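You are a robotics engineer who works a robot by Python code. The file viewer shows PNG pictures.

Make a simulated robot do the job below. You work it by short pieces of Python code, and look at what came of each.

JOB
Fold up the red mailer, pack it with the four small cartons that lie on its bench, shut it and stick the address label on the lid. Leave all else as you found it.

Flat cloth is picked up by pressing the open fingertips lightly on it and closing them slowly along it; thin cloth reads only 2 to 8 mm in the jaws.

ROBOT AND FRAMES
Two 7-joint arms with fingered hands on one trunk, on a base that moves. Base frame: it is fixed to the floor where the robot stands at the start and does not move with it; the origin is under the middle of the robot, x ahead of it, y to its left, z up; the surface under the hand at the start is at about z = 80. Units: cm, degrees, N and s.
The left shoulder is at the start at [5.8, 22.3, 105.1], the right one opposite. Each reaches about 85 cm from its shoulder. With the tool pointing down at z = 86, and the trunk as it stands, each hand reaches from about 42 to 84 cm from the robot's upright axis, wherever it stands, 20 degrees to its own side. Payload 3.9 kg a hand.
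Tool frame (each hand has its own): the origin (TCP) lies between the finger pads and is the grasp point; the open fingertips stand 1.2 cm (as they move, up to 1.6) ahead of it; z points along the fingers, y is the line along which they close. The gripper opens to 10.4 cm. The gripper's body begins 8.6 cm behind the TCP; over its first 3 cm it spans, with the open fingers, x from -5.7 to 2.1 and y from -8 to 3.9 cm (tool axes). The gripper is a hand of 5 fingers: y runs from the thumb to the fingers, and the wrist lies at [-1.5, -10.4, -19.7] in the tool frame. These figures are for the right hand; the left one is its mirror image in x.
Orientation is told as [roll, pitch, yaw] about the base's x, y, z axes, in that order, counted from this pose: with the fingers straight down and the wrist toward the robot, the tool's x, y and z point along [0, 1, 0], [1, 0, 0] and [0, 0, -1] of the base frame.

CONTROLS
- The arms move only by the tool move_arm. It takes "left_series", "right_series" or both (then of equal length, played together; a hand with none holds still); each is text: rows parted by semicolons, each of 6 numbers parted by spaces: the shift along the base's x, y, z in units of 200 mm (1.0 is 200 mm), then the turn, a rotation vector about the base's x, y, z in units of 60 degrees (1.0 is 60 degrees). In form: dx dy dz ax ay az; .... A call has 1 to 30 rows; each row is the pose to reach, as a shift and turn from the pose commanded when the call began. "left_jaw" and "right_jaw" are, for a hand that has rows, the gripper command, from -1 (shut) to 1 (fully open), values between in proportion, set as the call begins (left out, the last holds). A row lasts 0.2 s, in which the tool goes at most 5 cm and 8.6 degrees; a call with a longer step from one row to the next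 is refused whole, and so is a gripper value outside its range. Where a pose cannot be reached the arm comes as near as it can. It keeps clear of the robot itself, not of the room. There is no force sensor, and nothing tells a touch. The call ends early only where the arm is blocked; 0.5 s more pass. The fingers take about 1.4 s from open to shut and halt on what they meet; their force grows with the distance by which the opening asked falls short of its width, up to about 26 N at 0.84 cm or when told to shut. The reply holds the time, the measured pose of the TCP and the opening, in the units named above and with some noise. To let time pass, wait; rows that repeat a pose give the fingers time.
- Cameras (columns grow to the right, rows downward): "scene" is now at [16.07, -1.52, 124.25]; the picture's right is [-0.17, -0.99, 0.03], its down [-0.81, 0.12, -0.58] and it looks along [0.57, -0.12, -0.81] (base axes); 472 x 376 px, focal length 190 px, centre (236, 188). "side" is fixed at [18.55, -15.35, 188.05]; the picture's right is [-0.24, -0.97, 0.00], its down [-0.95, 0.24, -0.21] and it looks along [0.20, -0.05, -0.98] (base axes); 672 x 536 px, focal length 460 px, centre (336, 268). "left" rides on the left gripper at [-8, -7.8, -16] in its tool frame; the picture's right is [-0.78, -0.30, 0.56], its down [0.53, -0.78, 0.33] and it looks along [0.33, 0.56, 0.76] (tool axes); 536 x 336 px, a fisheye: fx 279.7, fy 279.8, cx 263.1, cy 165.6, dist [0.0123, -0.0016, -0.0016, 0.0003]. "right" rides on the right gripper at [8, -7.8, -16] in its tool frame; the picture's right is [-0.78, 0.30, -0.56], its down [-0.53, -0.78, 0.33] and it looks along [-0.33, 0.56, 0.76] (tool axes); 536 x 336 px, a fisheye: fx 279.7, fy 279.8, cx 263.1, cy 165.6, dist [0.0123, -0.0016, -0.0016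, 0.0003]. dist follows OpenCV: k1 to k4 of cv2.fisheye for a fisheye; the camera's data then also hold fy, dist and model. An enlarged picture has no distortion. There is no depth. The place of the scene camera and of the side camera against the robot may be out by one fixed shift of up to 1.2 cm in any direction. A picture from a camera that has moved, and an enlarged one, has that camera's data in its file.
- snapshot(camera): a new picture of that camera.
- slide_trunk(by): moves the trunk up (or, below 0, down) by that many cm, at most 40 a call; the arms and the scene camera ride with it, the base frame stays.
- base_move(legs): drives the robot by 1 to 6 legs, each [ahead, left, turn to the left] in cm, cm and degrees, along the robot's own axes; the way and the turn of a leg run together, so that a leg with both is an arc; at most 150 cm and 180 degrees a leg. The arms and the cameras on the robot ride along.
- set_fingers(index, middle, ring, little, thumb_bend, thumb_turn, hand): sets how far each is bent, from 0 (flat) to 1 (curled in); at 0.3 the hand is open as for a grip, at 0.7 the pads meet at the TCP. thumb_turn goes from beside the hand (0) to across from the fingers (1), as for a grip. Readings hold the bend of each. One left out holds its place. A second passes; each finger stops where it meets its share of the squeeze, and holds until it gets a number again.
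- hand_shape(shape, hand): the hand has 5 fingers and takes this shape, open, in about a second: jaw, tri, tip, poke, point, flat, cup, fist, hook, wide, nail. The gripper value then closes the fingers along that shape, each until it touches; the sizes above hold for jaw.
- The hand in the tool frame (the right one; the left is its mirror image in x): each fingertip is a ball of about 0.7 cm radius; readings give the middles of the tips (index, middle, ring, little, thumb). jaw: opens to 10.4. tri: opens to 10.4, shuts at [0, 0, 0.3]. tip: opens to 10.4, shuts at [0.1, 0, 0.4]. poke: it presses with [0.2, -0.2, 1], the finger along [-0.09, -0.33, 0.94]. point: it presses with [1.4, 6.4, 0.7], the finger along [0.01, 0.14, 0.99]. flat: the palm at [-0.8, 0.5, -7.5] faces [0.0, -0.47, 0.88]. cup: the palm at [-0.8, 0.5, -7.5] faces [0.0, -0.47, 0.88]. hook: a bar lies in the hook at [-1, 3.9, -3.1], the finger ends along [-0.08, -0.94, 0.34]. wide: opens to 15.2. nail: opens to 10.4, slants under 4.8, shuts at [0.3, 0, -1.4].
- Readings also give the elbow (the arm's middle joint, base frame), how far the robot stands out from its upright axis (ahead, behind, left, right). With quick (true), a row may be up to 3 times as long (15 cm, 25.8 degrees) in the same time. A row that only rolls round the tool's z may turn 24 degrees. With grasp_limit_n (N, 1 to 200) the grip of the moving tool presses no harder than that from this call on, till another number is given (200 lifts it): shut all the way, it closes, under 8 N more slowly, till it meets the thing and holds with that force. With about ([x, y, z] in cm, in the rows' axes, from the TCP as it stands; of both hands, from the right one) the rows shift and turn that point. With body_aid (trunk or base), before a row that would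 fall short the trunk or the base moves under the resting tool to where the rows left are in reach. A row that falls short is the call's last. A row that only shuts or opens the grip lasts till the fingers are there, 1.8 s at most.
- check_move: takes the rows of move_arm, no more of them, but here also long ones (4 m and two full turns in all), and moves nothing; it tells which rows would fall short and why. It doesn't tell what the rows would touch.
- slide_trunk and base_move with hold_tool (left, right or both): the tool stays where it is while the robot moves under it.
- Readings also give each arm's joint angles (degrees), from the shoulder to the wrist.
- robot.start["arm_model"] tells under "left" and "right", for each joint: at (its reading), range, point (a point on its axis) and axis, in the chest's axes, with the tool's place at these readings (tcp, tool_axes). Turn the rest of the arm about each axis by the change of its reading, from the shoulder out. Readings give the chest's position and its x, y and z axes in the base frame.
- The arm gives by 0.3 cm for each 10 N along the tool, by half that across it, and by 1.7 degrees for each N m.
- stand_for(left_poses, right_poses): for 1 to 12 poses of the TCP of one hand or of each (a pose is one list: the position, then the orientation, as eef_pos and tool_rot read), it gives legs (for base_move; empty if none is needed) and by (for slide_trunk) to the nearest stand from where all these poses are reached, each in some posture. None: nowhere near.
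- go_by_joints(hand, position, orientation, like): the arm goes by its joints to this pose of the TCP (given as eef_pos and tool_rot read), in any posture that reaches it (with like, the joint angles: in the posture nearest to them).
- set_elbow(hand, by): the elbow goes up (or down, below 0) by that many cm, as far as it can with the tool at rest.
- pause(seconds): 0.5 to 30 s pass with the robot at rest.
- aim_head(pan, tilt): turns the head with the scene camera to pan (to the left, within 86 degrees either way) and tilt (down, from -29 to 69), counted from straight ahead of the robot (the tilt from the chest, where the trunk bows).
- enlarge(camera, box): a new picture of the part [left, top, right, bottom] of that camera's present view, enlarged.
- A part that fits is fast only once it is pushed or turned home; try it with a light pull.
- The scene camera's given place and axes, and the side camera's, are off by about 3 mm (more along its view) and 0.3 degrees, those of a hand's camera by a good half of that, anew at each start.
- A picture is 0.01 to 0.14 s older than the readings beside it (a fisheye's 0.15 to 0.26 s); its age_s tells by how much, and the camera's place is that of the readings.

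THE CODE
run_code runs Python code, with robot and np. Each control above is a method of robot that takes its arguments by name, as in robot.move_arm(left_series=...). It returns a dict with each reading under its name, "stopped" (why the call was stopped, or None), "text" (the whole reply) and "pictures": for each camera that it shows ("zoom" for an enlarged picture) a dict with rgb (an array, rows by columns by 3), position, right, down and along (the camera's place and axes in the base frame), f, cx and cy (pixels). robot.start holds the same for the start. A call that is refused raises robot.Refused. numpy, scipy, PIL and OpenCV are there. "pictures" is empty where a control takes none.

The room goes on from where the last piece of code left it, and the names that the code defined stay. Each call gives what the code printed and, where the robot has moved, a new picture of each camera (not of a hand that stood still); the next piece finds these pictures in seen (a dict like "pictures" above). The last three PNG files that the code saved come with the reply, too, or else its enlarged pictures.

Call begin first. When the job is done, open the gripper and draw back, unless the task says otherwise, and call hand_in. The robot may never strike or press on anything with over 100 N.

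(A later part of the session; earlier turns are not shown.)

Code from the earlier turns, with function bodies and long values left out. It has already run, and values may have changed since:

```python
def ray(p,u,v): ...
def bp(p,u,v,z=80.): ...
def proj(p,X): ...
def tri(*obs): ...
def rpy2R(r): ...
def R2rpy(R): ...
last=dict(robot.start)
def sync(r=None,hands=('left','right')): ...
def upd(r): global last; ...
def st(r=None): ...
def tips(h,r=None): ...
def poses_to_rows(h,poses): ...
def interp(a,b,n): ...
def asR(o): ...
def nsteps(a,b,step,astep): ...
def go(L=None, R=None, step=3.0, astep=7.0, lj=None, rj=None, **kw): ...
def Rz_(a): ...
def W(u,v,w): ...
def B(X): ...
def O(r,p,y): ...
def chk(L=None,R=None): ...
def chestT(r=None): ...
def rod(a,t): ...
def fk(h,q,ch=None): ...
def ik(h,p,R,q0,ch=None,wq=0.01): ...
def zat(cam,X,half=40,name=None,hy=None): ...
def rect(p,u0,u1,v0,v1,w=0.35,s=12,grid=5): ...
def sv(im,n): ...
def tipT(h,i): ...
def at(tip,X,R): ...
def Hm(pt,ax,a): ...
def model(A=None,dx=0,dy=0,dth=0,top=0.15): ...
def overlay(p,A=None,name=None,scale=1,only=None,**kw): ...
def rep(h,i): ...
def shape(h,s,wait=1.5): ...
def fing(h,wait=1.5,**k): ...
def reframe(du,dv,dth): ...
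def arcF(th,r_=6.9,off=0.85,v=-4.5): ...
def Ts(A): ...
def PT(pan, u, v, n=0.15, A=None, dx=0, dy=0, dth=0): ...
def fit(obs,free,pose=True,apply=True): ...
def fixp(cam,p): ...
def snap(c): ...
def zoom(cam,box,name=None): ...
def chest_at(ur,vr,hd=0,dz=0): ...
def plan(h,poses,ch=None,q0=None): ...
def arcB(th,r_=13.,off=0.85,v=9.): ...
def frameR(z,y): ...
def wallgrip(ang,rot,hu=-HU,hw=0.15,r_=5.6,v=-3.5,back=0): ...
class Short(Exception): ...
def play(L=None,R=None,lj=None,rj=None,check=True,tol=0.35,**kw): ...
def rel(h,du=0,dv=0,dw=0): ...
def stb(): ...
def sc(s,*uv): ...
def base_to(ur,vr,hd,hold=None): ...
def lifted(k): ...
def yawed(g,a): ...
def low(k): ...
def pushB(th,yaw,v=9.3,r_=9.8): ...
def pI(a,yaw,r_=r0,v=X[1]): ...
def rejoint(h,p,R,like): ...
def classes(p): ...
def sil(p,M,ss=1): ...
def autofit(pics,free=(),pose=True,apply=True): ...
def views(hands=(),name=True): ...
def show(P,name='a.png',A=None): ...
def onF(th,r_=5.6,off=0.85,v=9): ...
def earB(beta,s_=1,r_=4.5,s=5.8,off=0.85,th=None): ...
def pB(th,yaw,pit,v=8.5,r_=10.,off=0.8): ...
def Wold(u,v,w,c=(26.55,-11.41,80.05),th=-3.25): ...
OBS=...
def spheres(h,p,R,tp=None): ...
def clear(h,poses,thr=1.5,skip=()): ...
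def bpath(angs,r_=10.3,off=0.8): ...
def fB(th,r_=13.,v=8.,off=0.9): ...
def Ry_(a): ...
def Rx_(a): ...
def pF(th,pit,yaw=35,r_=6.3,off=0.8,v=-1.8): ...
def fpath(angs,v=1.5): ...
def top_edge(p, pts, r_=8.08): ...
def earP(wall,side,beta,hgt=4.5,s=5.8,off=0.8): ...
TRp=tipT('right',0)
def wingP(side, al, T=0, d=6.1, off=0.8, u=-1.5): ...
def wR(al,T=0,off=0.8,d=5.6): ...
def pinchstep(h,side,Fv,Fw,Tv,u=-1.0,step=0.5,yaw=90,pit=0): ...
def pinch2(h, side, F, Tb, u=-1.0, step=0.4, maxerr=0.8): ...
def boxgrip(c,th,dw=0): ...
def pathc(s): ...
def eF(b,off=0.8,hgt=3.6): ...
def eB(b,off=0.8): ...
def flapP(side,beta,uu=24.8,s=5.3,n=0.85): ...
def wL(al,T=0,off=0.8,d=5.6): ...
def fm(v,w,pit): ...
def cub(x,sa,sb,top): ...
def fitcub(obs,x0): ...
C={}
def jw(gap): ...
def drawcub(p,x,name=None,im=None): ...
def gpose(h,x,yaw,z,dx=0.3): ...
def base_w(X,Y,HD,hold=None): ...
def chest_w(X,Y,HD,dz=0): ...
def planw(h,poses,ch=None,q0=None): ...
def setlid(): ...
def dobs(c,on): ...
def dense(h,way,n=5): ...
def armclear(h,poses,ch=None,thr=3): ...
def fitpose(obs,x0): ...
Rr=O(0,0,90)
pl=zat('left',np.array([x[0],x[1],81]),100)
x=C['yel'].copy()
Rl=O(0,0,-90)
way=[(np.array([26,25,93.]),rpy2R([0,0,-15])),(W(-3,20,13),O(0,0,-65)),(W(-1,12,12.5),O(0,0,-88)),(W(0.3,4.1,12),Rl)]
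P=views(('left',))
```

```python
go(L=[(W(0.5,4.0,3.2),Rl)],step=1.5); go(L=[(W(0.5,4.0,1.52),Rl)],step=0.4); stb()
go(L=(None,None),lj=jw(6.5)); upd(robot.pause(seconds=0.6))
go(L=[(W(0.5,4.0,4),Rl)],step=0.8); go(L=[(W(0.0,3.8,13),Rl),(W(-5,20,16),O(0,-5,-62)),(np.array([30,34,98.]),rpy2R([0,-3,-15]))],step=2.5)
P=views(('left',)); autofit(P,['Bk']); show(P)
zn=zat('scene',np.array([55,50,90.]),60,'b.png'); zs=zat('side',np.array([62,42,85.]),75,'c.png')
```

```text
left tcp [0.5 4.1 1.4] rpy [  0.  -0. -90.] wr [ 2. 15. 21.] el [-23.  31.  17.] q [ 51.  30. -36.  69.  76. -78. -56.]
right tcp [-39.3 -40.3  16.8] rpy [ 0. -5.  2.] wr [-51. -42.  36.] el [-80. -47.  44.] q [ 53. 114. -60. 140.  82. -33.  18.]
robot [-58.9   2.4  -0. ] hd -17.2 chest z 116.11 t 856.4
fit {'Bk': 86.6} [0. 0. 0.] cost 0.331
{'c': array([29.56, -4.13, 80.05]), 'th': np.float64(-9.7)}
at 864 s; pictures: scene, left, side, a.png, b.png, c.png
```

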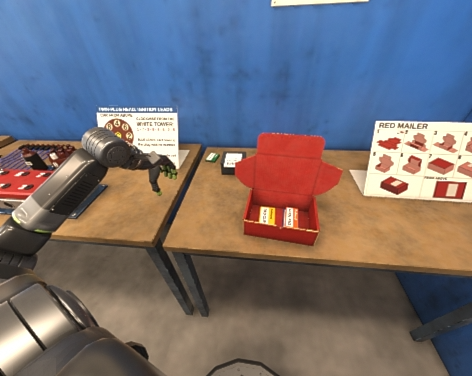

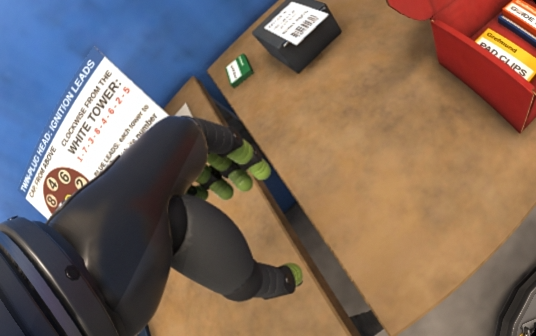

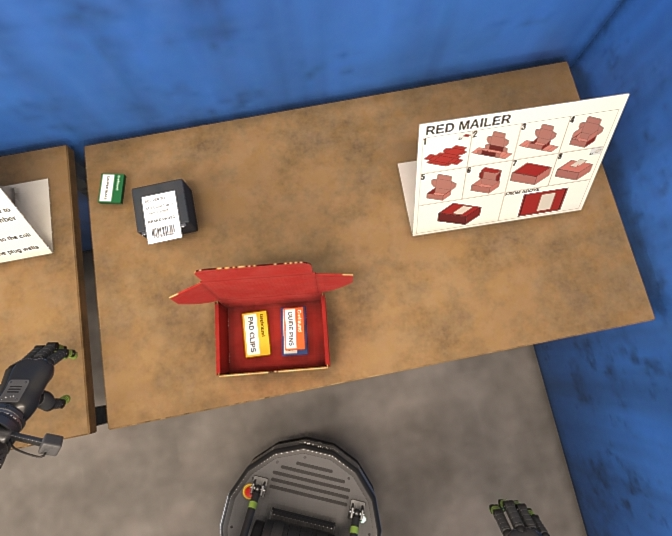

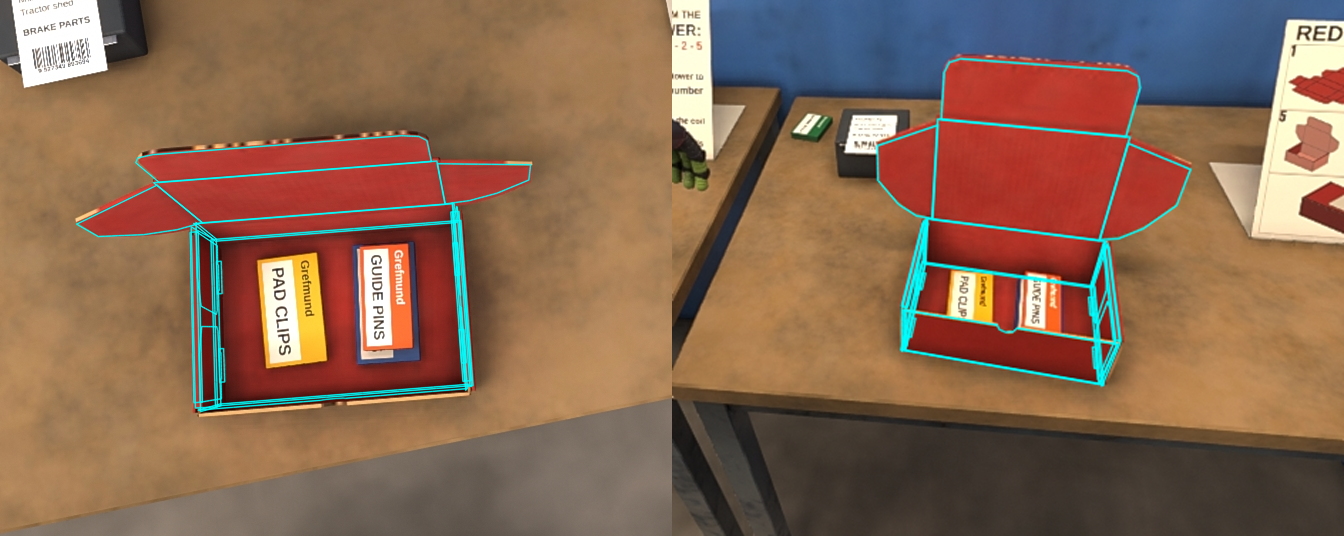

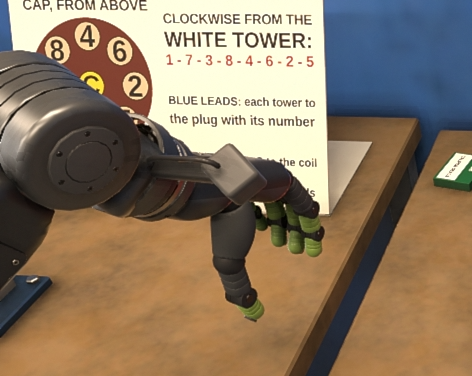

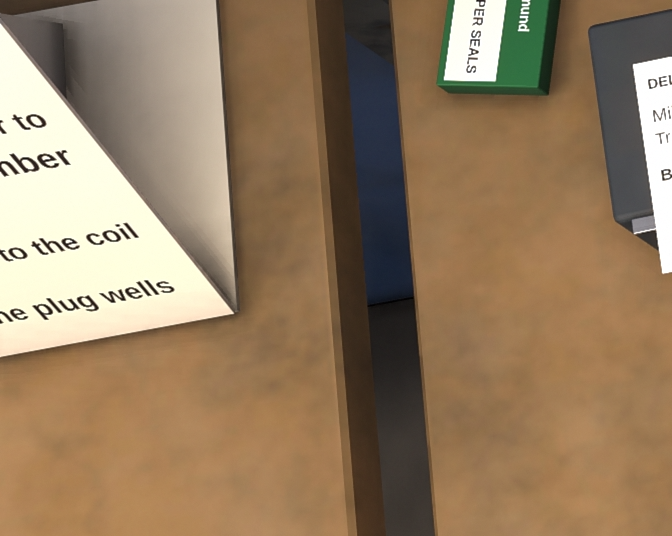

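```python
print('neighbour card corner',bp(zs,237,313,80.1))
OBS['card2']=(np.array([68,68,94.]),Rz_(-3.4),np.array([10,21,15.]))
way=[(np.array([48,32,98.]),rpy2R([0,-3,-12]))]; go(L=way,lj=jw(9.8))
base_w(-8,6,-33,'left')
x=C['gre']
way=[(np.array([66,30,96.]),rpy2R([0,0,-15])),gpose('left',x,x[2],7)]; planw('left',way+[gpose('left',x,x[2],1.2)]); armclear('left',dense('left',way+[gpose('left',x,x[2],1.2)]))
go(L=way,step=2.5)
pl=zat('left',np.array([x[0],x[1],81]),100); drawcub(pl,x,'a.png');
```

```text
neighbour card corner [61.87 43.84 80.1 ]
['cut short: leg 1']
left tcp [11.9 38.8 17.9] rpy [ 0. -3. -3.] wr [ 0. 41. 37.] el [-26.  52.  29.] q [ 22.  78.  -6.  99.  63. -68.  26.]
right tcp [-29.5 -39.6  16.8] rpy [ 0. -5.  2.] wr [-41. -41.  36.] el [-70. -46.  44.] q [ 53. 114. -60. 140.  81. -33.  18.]
robot [-48.3   2.9  -0. ] hd -17.2 chest z 116.24 t 868.7
tcp [66. 30. 96.] err 0.2 [ 80.  40. -27.  24.  45. -64. -17.] wr [ 56.  34. 116.] el [ 26.  33. 112.] sh [ -6.  26. 116.]
tcp [74. 27. 87.] err 7.0 [ 79.  32. -26.   7.  46. -43. -23.] wr [ 56.  30. 107.] el [ 27.  28. 111.] sh [ -6.  26. 116.]
tcp [74. 27. 81.] err 8.0 [ 74.  31. -24.   7.  47. -38. -24.] wr [ 55.  30. 101.] el [ 26.  28. 108.] sh [ -6.  26. 116.]
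left arm: {('reach', 5): 1.0, ('reach', 6): 2.4, ('reach', 7): 3.9, ('reach', 8): 5.4, ('reach', 9): 7.0, ('reach', 10): 7.2, ('reach', 11): 7.4, ('reach', 12): 7.6, ('reach', 13): 7.8, ('reach', 14): 8.0}
left clearance issues: {}
Traceback (most recent call last):
  File "code154", line 7, in <module>
    go(L=way,step=2.5)
    ~~^^^^^^^^^^^^^^^^
  File "code6", line 58, in go
    return play(LL or None,RR or None,lj,rj,**kw)
  File "code38", line 12, in play
    raise Short('CHECK n=%d '%len(idx)+' | '.join(l for l in c['text'].split('\n') if 'fingertips' not in l))
Short: CHECK n=14 left hand would fall short: row 9, 10, 11, 12, 13, 14 (row 9: the arm is stretched; short by 1.0 cm and 0.0 degrees; no clear posture reaches the last pose from here; it does with the base 10.0 cm ahead and 0.0 to the left and the trunk moved by -15.0; with body_aid the robot looks for a place from which the rows are in reach)
at 869 s; pictures: scene, right, left, side
```

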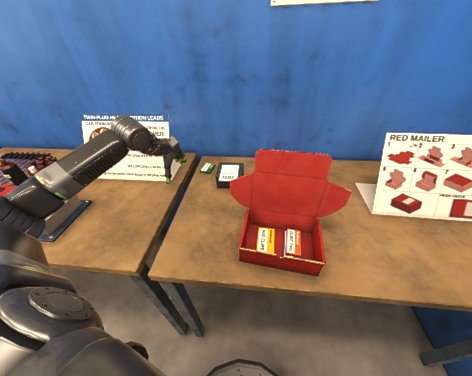

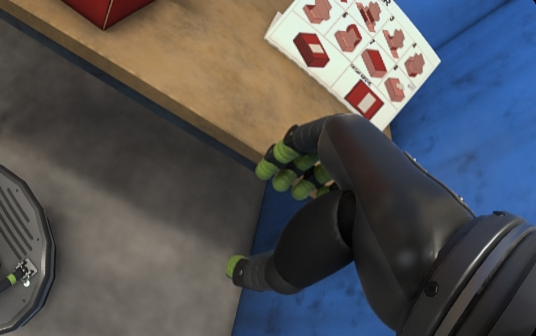

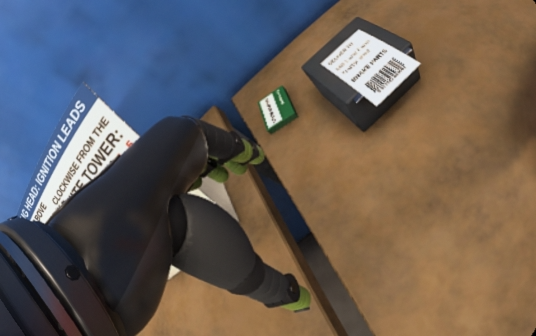

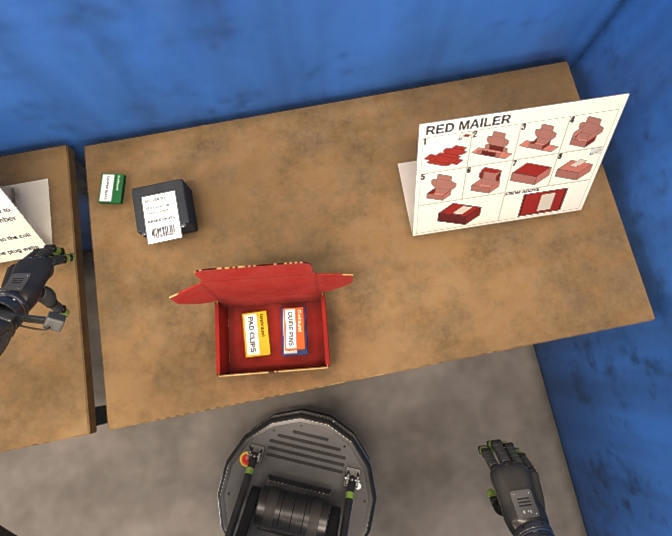

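```python
print(last['text'][:900]); print(last['robot x, y, heading'])
ptop=snap('scene'); zt=zat('scene',np.array([72,44,105.]),40,'a.png')
```

```text
time: 868.7
left_eef_pos: [47.84, 32.11, 97.93]
left_tool_rot: [0.1, -3.0, -12.3]
left_finger_gap: 9.67
left_shape: jaw
left_bend: [0.33, 0.33, 0.33, 0.35, 0.33, 0.98]
left_fingertips: [[-0.58, 5.54, 0.39], [1.11, 5.58, 0.44], [2.78, 5.56, 0.01], [4.14, 5.25, -1.72], [-0.01, -5.62, 0.11]]
left_joint angles: [21.7, 77.5, -6.1, 99.2, 62.8, -68.4, 26.4]
left_elbow: [12.54, 52.03, 109.53]
right_eef_pos: [-6.15, -38.23, 96.87]
right_tool_rot: [0.0, -4.7, -7.4]
right_finger_gap: 6.0
right_shape: jaw
right_bend: [0.47, 0.47, 0.47, 0.47, 0.47, 1.0]
right_fingertips: [[0.56, 3.79, 0.43], [-1.08, 3.73, 0.36], [-2.86, 3.67, -0.05], [-4.24, 4.04, -1.18], [0.02, -3.85, 0.33]]
right_joint angles: [52.7, 114.0, -60.5, 140.2, 81.2, -32.6, 18.4]
right_elbow: [-47.16, -37.63, 124.29]
trunk travel left (down, up): [-27.6, 11.6]
robot x, y, heading: [-17.58, 6.83, -26.9]
stands out: [54.4, 38.1, 60.7, 60.2]
[-17.58, 6.83, -26.9]
at 869 s; pictures: a.png
```

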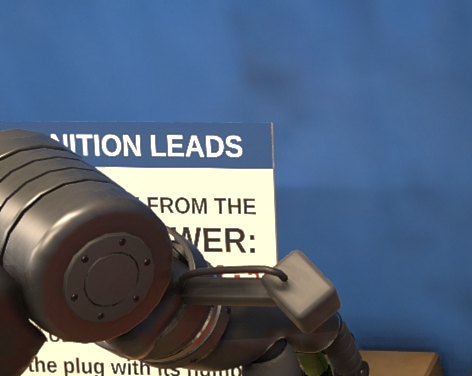

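```python
print(last['text'][900:]); print(last.get('stopped'))
z=zoom('side',[150,380,400,536],'a.png')
```

```text
chest position: [-19.43, 7.74, 116.24]
chest axes: [[0.8904, -0.4524, -0.0499], [0.453, 0.8915, -0.0002], [0.0446, -0.0224, 0.9988]]
head pan, tilt: [30.0, 38.0]
cut short: leg 1
None
at 869 s; pictures: a.png
```

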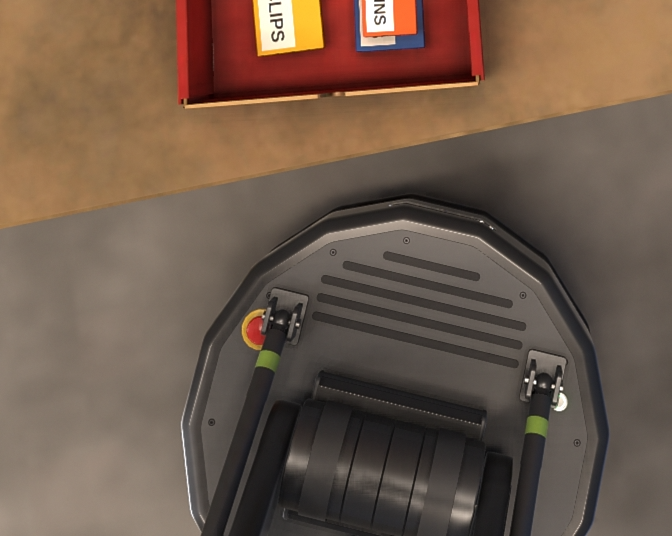

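```python
OBS['card2']=(np.array([71,64.5,94.]),Rz_(-3.4),np.array([9,21,15.]))
base_w(-8,5,-32); print(last['robot x, y, heading'],last['left_eef_pos'])
x=C['gre']
way=[(np.array([66,29,96.]),rpy2R([0,0,-15])),gpose('left',x,x[2],7)]; planw('left',way+[gpose('left',x,x[2],1.2)]); armclear('left',dense('left',way+[gpose('left',x,x[2],1.2)]))
go(L=way,step=2.5)
pl=zat('left',np.array([x[0],x[1],81]),100); drawcub(pl,x,'a.png');
```

```text
[]
left tcp [24.6 33.2 17.9] rpy [-0. -3. -8.] wr [13. 36. 37.] el [-12.  50.  30.] q [ 22.  77.  -6.  99.  63. -68.  26.]
right tcp [-23.3 -41.5  16.9] rpy [-0. -5. -3.] wr [-36. -42.  36.] el [-64. -44.  44.] q [ 53. 114. -60. 140.  81. -33.  18.]
robot [-39.    2.7  -0. ] hd -22.3 chest z 116.2 t 870.4
[-8.39, 5.14, -32.0] [59.43, 24.48, 97.99]
tcp [66. 29. 96.] err 0.0 [ 40.  68. -14.  76.  60. -72.   9.] wr [ 56.  33. 116.] el [ 29.  43. 107.] sh [  5.  23. 116.]
tcp [74. 27. 87.] err 0.1 [ 58.  50. -23.  40.  52. -59. -10.] wr [ 65.  31. 107.] el [ 34.  33. 105.] sh [  5.  23. 116.]
tcp [74. 27. 81.] err 0.0 [ 57.  46. -22.  31.  53. -51. -16.] wr [ 65.  31. 101.] el [ 34.  32. 104.] sh [  5.  23. 116.]
left arm: {}
left clearance issues: {}
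at 873 s; pictures: scene, right, left, side, a.png
```

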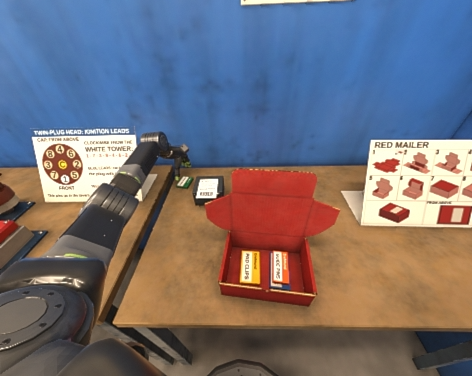

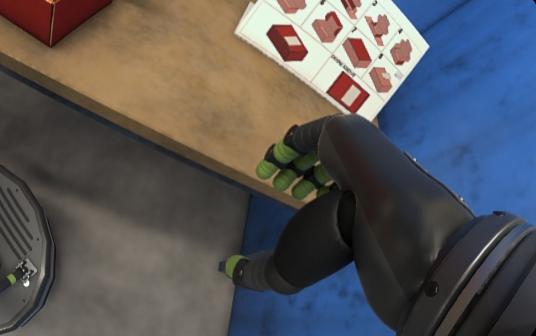

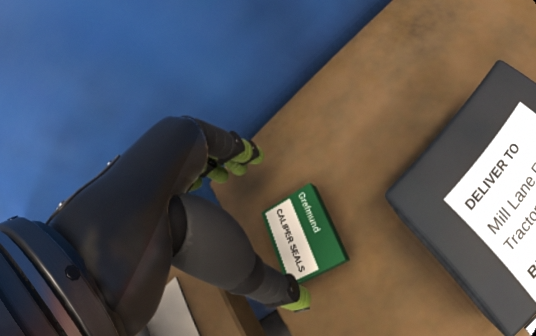

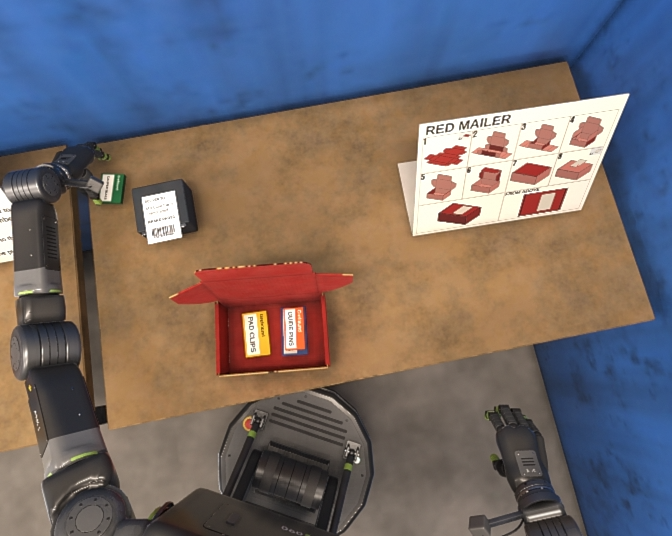

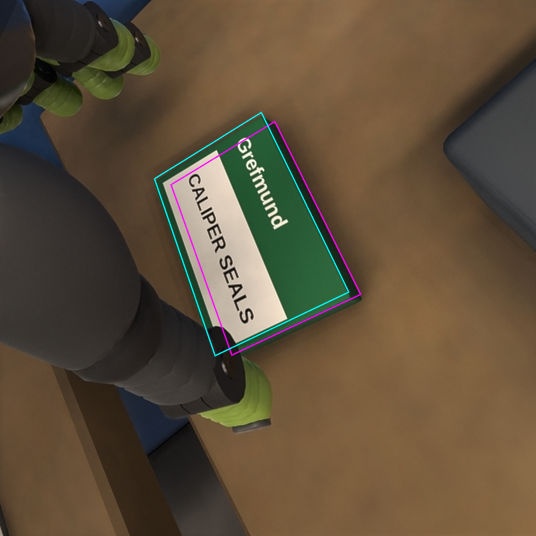

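```python
x=C['gre'].copy(); x[0]-=0.1
go(L=[gpose('left',x,x[2],2.8,0.5)],step=1.5); go(L=[gpose('left',x,x[2],1.22,0.5)],step=0.4)
go(L=(None,None),lj=-1,grasp_limit_n=8); upd(robot.pause(seconds=0.8)); print(last['left_finger_gap'],tips('left'))
go(L=[gpose('left',x,x[2],4,0.5)],step=0.8)
way=[(np.array([72,29.5,93.]),rpy2R([0,0,-15])),(np.array([48,31,95.]),rpy2R([0,0,-15]))]; armclear('left',dense('left',way))
go(L=way,step=2.5); print(last['left_finger_gap'])
base_w(-28,5,-32)
zi=zat('side',W(0,3,1),45,'b.png')
```

```text
7.97 [[78.8  24.76 80.62]
 [78.64 26.56 80.74]
 [79.05 28.17 81.23]
 [79.32 29.55 82.42]
 [70.08 27.67 81.  ]]
left arm: {}
left clearance issues: {}
7.89
[]
left tcp [-7.  34.1 14.9] rpy [ 0.  0. -5.] wr [-17.  37.  35.] el [-42.  47.  21.] q [-23.  58.  47. 120.  58. -84.  20.]
right tcp [-42.6 -45.   17.1] rpy [-0. -5. -3.] wr [-55. -46.  36.] el [-83. -48.  45.] q [ 53. 114. -60. 140.  81. -32.  18.]
robot [-57.9  -1.   -0. ] hd -22.5 chest z 116.32 t 884.0
at 884 s; pictures: scene, right, left, side, b.png
```

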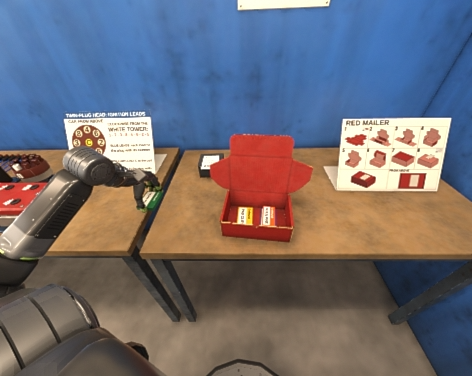

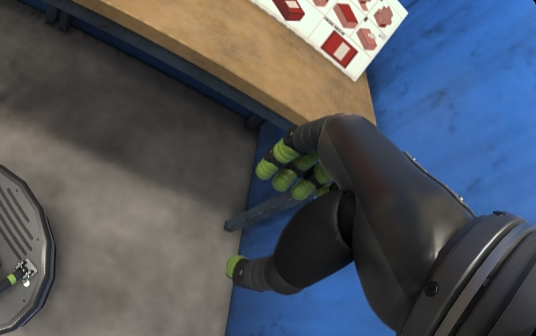

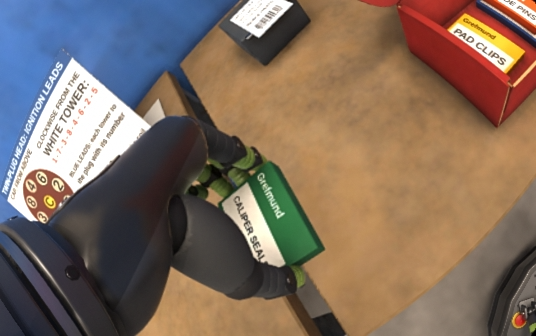

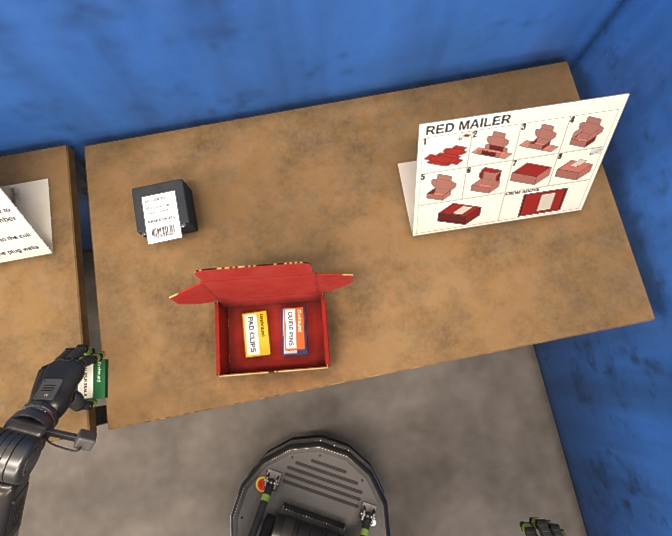

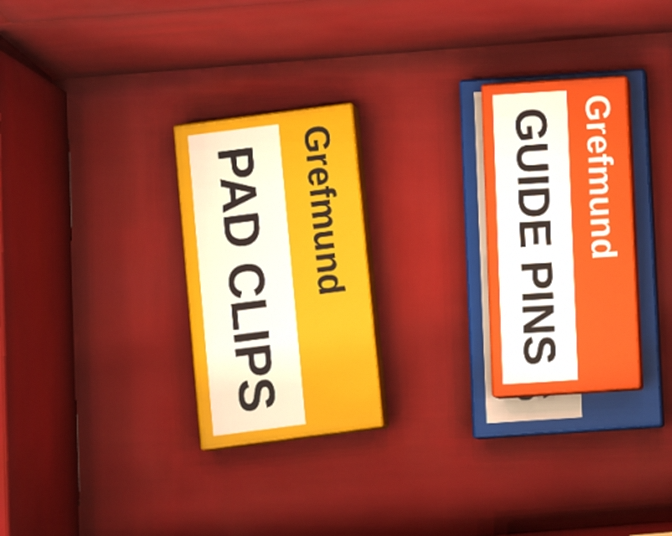

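```python
R0=O(0,0,0)
way=[(W(-5,20,13),R0),(W(-3,3.4,12.5),R0),(W(-0.1,3.4,11.5),R0)]; armclear('left',dense('left',way),thr=1); planw('left',way+[(W(0,3.4,2.7),R0)])
go(L=way,step=2.5)
go(L=[(W(0,3.4,4.5),R0)],step=1.2); sv(snap('left')['rgb'],'b.png')
go(L=[(W(0,3.4,2.68),R0)],step=0.4); stb()
go(L=(None,None),lj=jw(9.0)); upd(robot.pause(seconds=0.6)); print(last['left_finger_gap'])
go(L=[(W(0,3.4,5),R0)],step=0.8); go(L=[(W(-0.3,3.4,12),R0),(W(-6,8,15),R0),(W(-9,24,17),O(0,-5,-30))],step=2.5)
P=views(('left',)); autofit(P,['Bk','F']); show(P)
```

```text
left arm: {}
left clearance issues: {}
tcp [28. 16. 93.] err 0.0 [ 14.  50.   6. 125.  35. -99.  40.] wr [ 18.  20. 113.] el [ 4. 41. 96.] sh [-14.  22. 116.]
tcp [27. -0. 93.] err 0.0 [  38.   28.  -22.  115.   15. -109.   46.] wr [ 17.   3. 112.] el [ 9. 25. 93.] sh [-14.  22. 116.]
tcp [30. -1. 92.] err 0.0 [  39.   28.  -22.  109.   15. -104.   44.] wr [ 20.   2. 111.] el [10. 25. 94.] sh [-14.  22. 116.]
tcp [30. -1. 83.] err 0.0 [ 30.  28. -24. 104.  10. -91.  47.] wr [ 20.   2. 102.] el [ 6. 27. 91.] sh [-14.  22. 116.]
left off by [ 0.14 -0.21 -0.07] 9.8
left off by [-0.01 -0.15  0.08] 9.6
left off by [-0.01 -0.17  0.1 ] 9.6
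left tcp [-0.   3.2  2.8] rpy [-0. -0.  0.] wr [-11.   5.  22.] el [-25.  31.  15.] q [ 38.  39. -40. 105.  20. -88.  60.]
right tcp [-42.7 -45.   16.8] rpy [-0. -5. -3.] wr [-55. -46.  36.] el [-83. -48.  45.] q [ 53. 114. -60. 140.  81. -33.  18.]
robot [-57.9  -1.   -0. ] hd -22.5 chest z 116.16 t 890.4
left off by [ 0.09 -0.14  0.05] 9.6
8.6
left off by [ 0.06 -0.01  0.11] 9.6
left off by [ 0.12 -0.06  0.04] 9.6
fit {'Bk': 86.4, 'F': 87.2} [0.   0.05 0.1 ] cost 0.214
{'c': array([29.57, -4.08, 80.05]), 'th': np.float64(-9.6)}
at 898 s; pictures: scene, left, side, b.png, a.png
```

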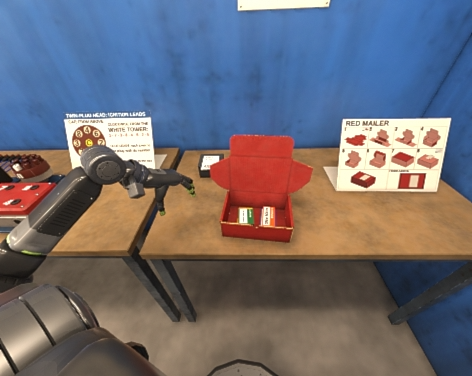

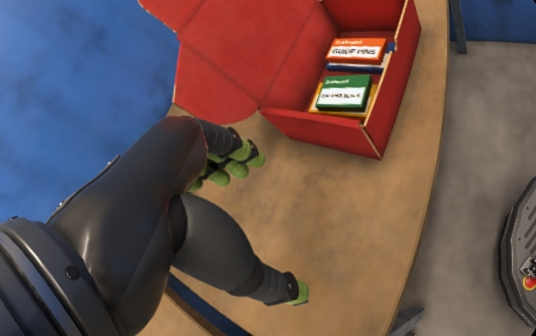

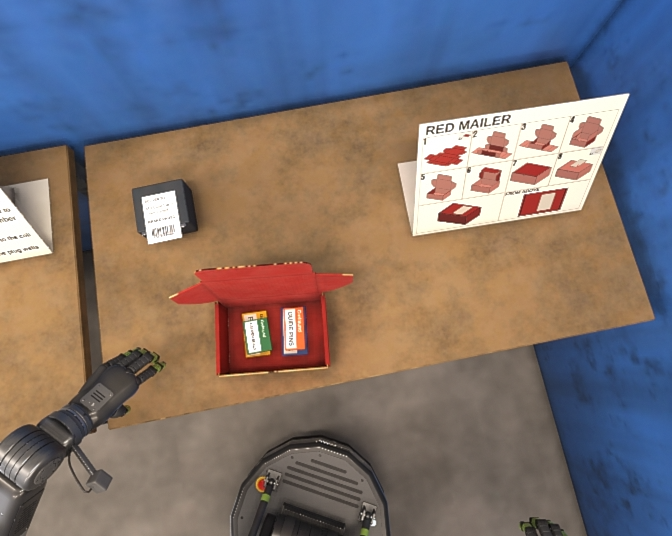

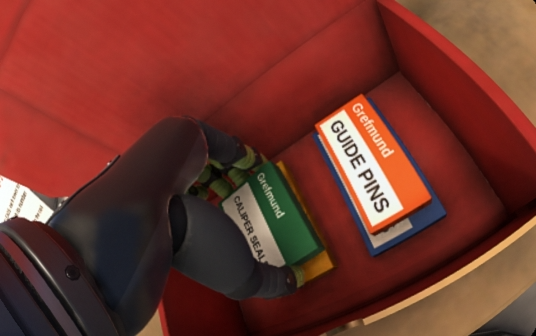

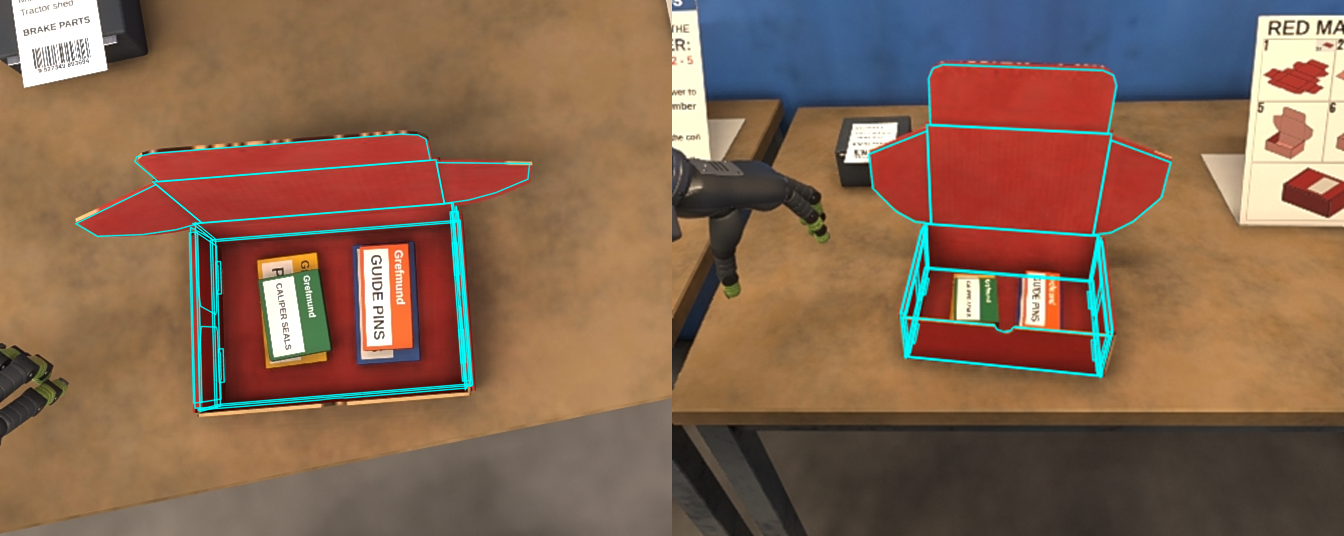

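```python
R0=np.array([[0,1,0],[1,0,0],[0,0,-1.]])
import types,builtins
used={}
for n,f_ in list(globals().items()):
    if isinstance(f_,types.FunctionType) and f_.__code__.co_filename.startswith('code'):
        import dis
        def gl(co):
            s={i.argval for i in dis.get_instructions(co) if i.opname=='LOAD_GLOBAL'}
            for k in co.co_consts:
                if isinstance(k,types.CodeType): s|=gl(k)
            return s
        for g in gl(f_.__code__):
            if g in globals() and not callable(globals()[g]) and not isinstance(globals()[g],types.ModuleType): used.setdefault(g,[]).append(n)
print({k:v[:4] for k,v in used.items()})
sync(); stb()
```

```text
{'R0': ['rpy2R', 'R2rpy'], 'last': ['sync', 'st', 'tips', 'chestT'], 'cmd': ['sync', 'poses_to_rows', 'play', 'go'], 'robot': ['play', 'chk', 'zat', 'snap'], 'BX': ['W', 'B', 'O', 'rect'], 'AMn': ['fk', 'ik'], 'HW': ['model'], 'SW': ['model', 'Ts', 'wingP'], 'ANG': ['model', 'Ts', 'fit', 'autofit'], 'SP': ['model', 'Ts', 'wingP'], 'HU': ['model', 'arcF', 'Ts', 'arcB'], 'IW': ['model'], 'HV': ['model', 'Ts', 'wingP'], 'SL_': ['fit'], 'SIDE_OFF': ['fixp'], 'TT': ['pushB'], 'TI': ['pI'], 'TLp': ['pB', 'fB', 'eF', 'eB'], 'HS': ['spheres'], 'OBS': ['clear', 'setlid', 'dobs', 'armclear'], 'TRp': ['pF'], 'TMr': ['wR'], 'TMl': ['fm', 'wL'], 'gp': ['boxgrip'], 'gR': ['boxgrip'], 'th1': ['pathc'], 'th0': ['pathc'], 'c0': ['pathc'], 'c1': ['pathc']}
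left tcp [-8.8 23.9 17. ] rpy [  1.  -5. -40.] wr [-18.  33.  36.] el [-40.  47.  22.] q [-18.  60.  41. 124.  76. -76.  -2.]
right tcp [-42.7 -44.8  17. ] rpy [-0. -5. -3.] wr [-55. -46.  36.] el [-84. -48.  44.] q [ 52. 114. -61. 140.  81. -32.  19.]
robot [-57.9  -0.9  -0. ] hd -22.6 chest z 116.38 t 898.0
at 898 s; pictures: none, as the robot has not moved
```

```python
base_to(-43,5,-20); upd(robot.aim_head(pan=14,tilt=42)); setlid()
shape('left','point',1.0); fing('left',1.2,index=0.06); TLp=tipT('left',0)
Rp0=O(0,-1,3)
way=[(W(-12,-22,17),O(0,-4,15)),(W(-3,-4.0,13),Rp0),(W(0.3,-3.9,11),Rp0),(W(0.3,-3.9,5.2),Rp0)]
planw('right',way); go(R=way,rj=jw(4.4),step=2.5)
for w_ in (4.2,3.8,3.5):
    go(R=(W(0.3,-3.9,w_),Rp0),step=0.3,tol=2); print(w_,B(last['right_eef_pos']),B(tips('right'))[[0,1,4]].round(2).tolist())
def fl(side,beta,off=0.85,a=8.6,s=5.8,pit=0):
    tip=TLp if side>0 else TRp
    return at(tip,flapP(side,beta,uu=15.9+a,s=s,n=-off),O(0,pit,-side*np.interp(beta,[0,45,90,128],[120,110,90,76])))
pa=[fl(1,10,3)]+[fl(1,b) for b in (15,45,90,128)]
planw('left',pa); chk(L=[at(TLp,W(14,25,18),O(0,0,-100))]+pa)
```

```text
[]
left tcp [ 4.7 31.9 16.9] rpy [  1.  -5. -37.] wr [-4. 40. 36.] el [-27.  54.  22.] q [-18.  61.  41. 124.  76. -77.  -2.]
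right tcp [-26.  -38.3  17. ] rpy [-0. -5. -0.] wr [-38. -40.  36.] el [-67. -43.  44.] q [ 52. 114. -61. 140.  81. -32.  19.]
robot [-43.7   4.9  -0. ] hd -19.9 chest z 116.43 t 900.0
left point [0.29, 1.0, 1.0, 1.0, 0.99, 0.87] [[-1.41, 6.36, 0.02], [1.02, -0.72, -5.69], [2.53, -0.94, -6.32], [3.74, -1.06, -6.74], [-1.74, 3.07, -2.65]]
left [0.14, 1.0, 1.0, 1.0, 0.99, 0.87] [[-0.92, 8.01, -0.79], [1.02, -0.72, -5.69], [2.53, -0.94, -6.32], [3.74, -1.06, -6.74], [-1.74, 3.07, -2.65]]
tcp [ 14. -24.  97.] err 0.0 [ 71.  62. -66. 136.  61. -68.  39.] wr [  2. -26. 116.] el [-21. -45. 111.] sh [-21. -12. 116.]
tcp [26. -8. 93.] err 0.0 [ 73.  17. -78. 116.  40. -90.  68.] wr [ 15.  -8. 113.] el [  1. -34. 106.] sh [-21. -12. 116.]
tcp [29. -8. 91.] err 0.0 [ 72.  15. -79. 108.  38. -85.  65.] wr [ 18.  -8. 111.] el [  2. -33. 105.] sh [-21. -12. 116.]
tcp [29. -8. 85.] err 0.0 [ 67.  15. -83. 105.  32. -79.  66.] wr [ 18.  -8. 105.] el [  1. -33. 102.] sh [-21. -12. 116.]
4.2 [ 0.18 -3.97  4.23] [[3.03, -3.23, 3.86], [3.14, -4.92, 3.81], [-2.92, -4.19, 3.95]]
3.8 [ 0.28 -3.81  4.16] [[3.13, -3.07, 3.78], [3.23, -4.76, 3.73], [-2.82, -4.01, 3.89]]
3.5 [ 0.3  -3.75  4.13] [[3.15, -3.01, 3.75], [3.26, -4.7, 3.7], [-2.82, -3.96, 3.74]]
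tcp [49. 17. 96.] err 0.1 [  61.   45.  -25.   64.   90. -114.  -83.] wr [ 56.  24. 116.] el [ 30.  36. 105.] sh [  1.  27. 116.]
tcp [46. 17. 96.] err 0.0 [  56.   48.  -22.   74.   93. -113.  -77.] wr [ 53.  24. 116.] el [ 29.  38. 104.] sh [  1.  27. 116.]
tcp [42. 17. 96.] err 0.0 [  47.   52.  -17.   88.   97. -107.  -65.] wr [ 49.  25. 116.] el [ 27.  41. 103.] sh [  1.  27. 116.]
tcp [37. 15. 97.] err 0.0 [ 32.  55.  -8. 110.  92. -94. -37.] wr [ 40.  25. 116.] el [ 23.  45. 101.] sh [  1.  27. 116.]
tcp [35. 11. 96.] err 0.0 [ 31.  53.  -9. 119.  82. -90. -17.] wr [ 36.  22. 116.] el [23. 43. 99.] sh [  1.  27. 116.]
every row is in reach
left fingertips at the last pose, as now bent (base frame): [[34.4, 2.4, 98.1], [35.7, 12.0, 102.2], [37.2, 12.4, 102.8], [38.4, 12.5, 103.2], [33.3, 8.0, 99.2]]
at 915 s; pictures: scene, right, left, side
```

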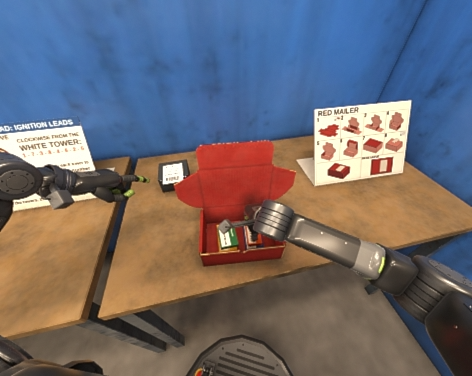

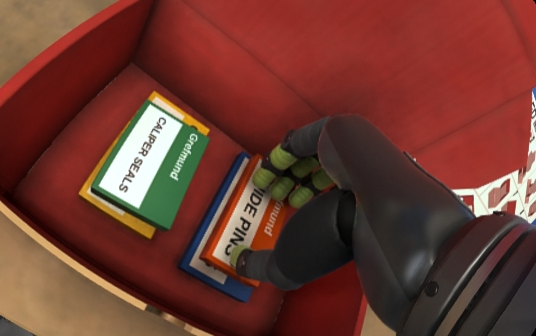

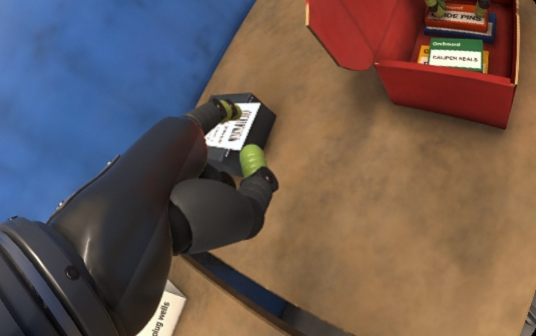

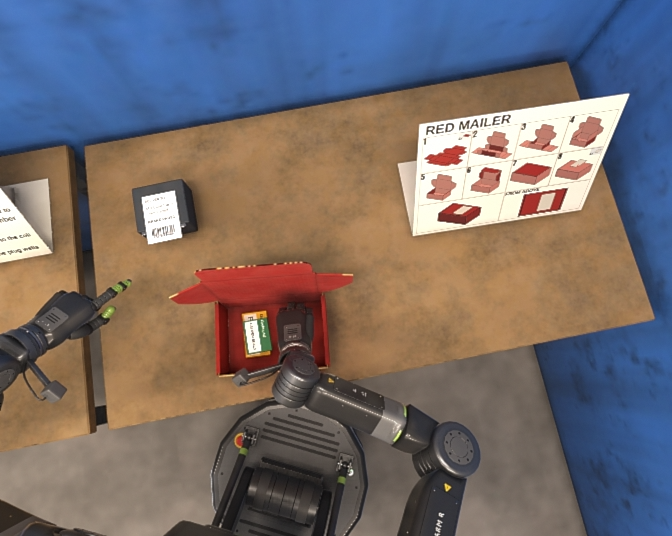

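```python
go(R=(W(0.3,-3.9,3.65),Rp0),step=0.3,tol=2)
print(last['left_bend'],last['left_fingertips'][0]); TLp=tipT('left',0)
go(L=[at(TLp,W(14,25,18),O(0,0,-100)),fl(1,10,3)],step=2.5)
go(L=[fl(1,b) for b in (15,30,45,60)],step=0.6,astep=4); print(B(tips('left')[0]),B(flapP(1,60,24.5,5.8,-0.85)))
z=zat('side',W(5,10,16),60); overlay(z,dict(DL=60),'a.png')
go(L=[fl(1,b) for b in (75,90)],step=0.6,astep=4); print(B(tips('left')[0]),B(flapP(1,90,24.5,5.8,-0.85)))
z=zat('side',W(5,10,16),60); overlay(z,dict(DL=90),'b.png');
```

```text
[0.08, 1.0, 1.0, 1.0, 0.99, 0.87] [-0.99, 8.84, -1.62]
[ 4.26 15.02 16.78] [ 4.18 14.36 17.19]
[ 2.82 11.85 17.11] [ 2.99 11.57 17.26]
at 925 s; pictures: scene, left, side, a.png, b.png
```

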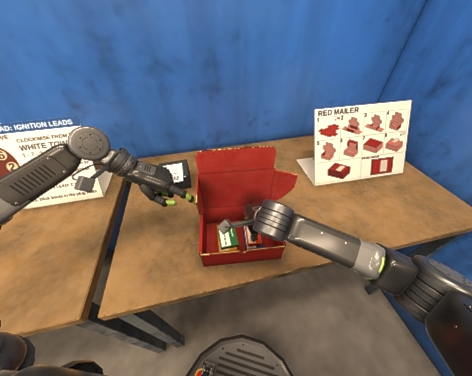

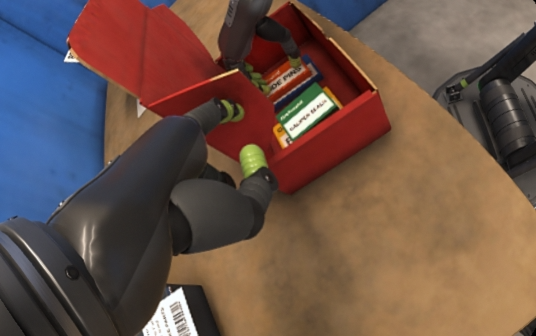

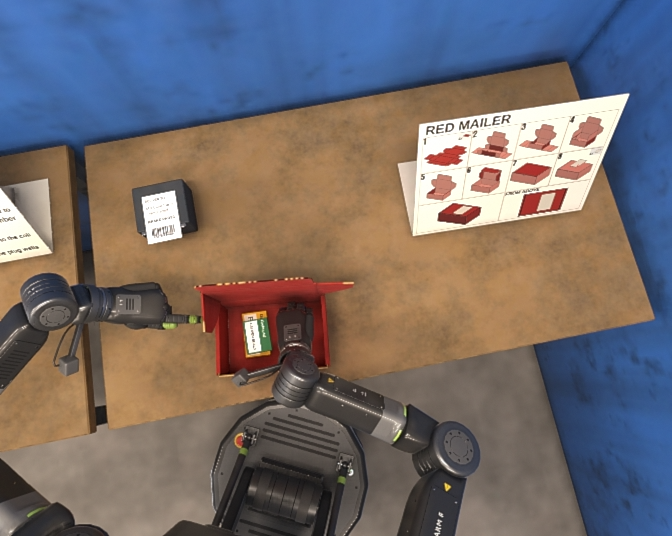

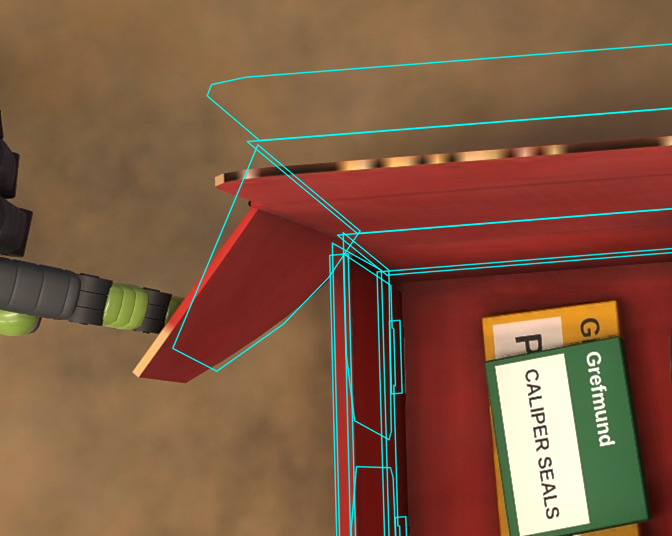

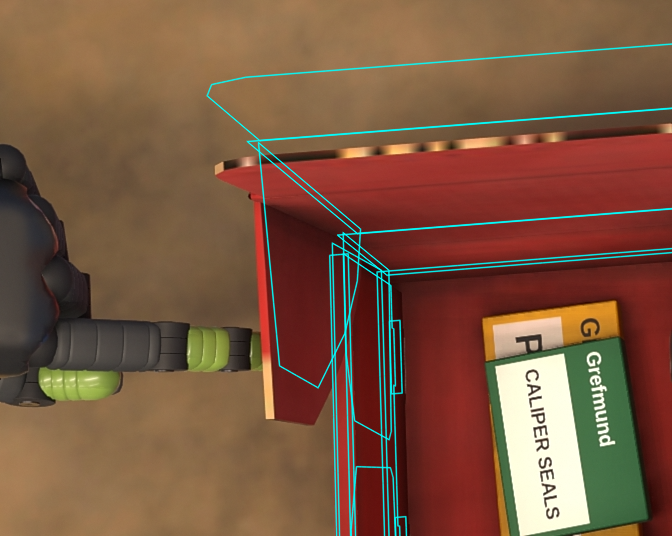

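```python
go(L=[fl(1,b) for b in (100,110,118)],step=0.5,astep=4); print(B(tips('left')[0]),last['left_fingertips'][0])
z=zat('side',W(5,10,16),60); overlay(z,dict(DL=118,Bk=88,Lid=5),'b.png');
```

```text
left off by [-0.21  0.32  0.07] 0.2
[ 2.78  8.92 17.44] [-1.31, 8.93, -1.75]
at 928 s; pictures: scene, left, side, b.png
```

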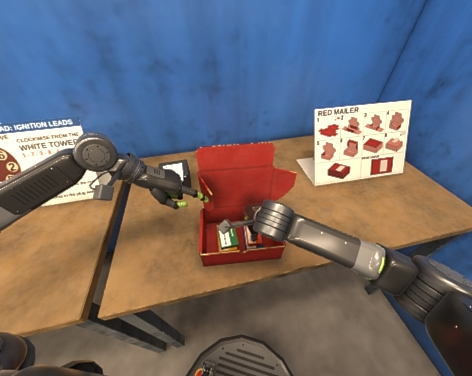

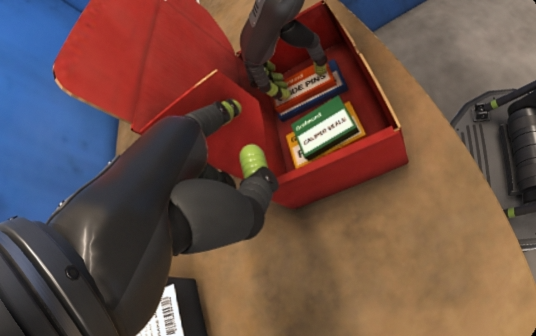

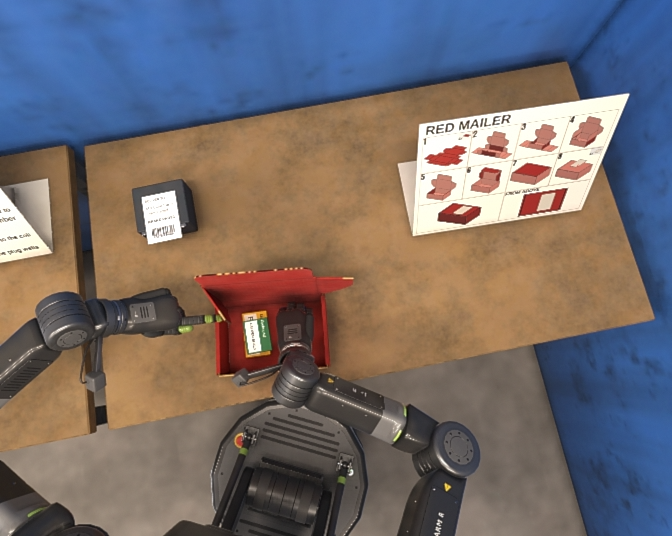

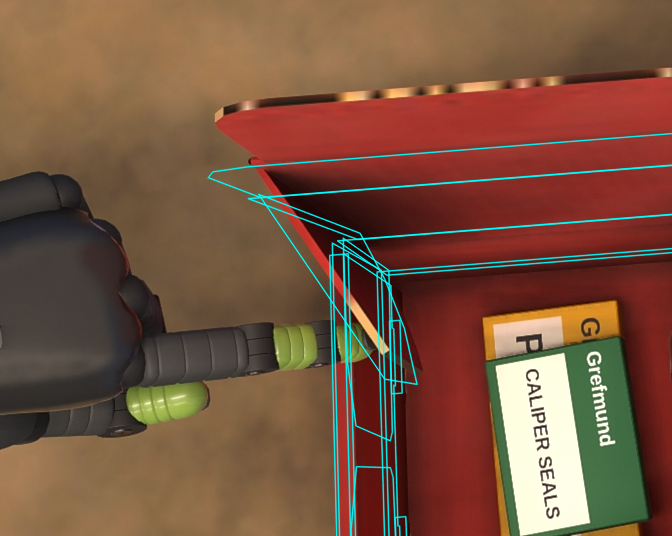

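```python
go(L=[fl(1,124,s=5.5),fl(1,129,s=5.4)],step=0.4,astep=4); print(B(tips('left')[0]),last['left_fingertips'][0])
z=zat('side',W(5,10,16),60); overlay(z,dict(DL=128,Bk=86,Lid=0),'a.png')
go(L=[fl(1,b) for b in (110,90,75)]+[fl(1,75,4)],step=1.2,astep=5)
z=zat('side',W(5,10,16),60); overlay(z,dict(DL=88,Bk=86,Lid=0),'b.png');
```

```text
[ 3.56  7.98 17.2 ] [-1.3, 8.95, -1.57]
at 931 s; pictures: scene, left, side, a.png, b.png
```

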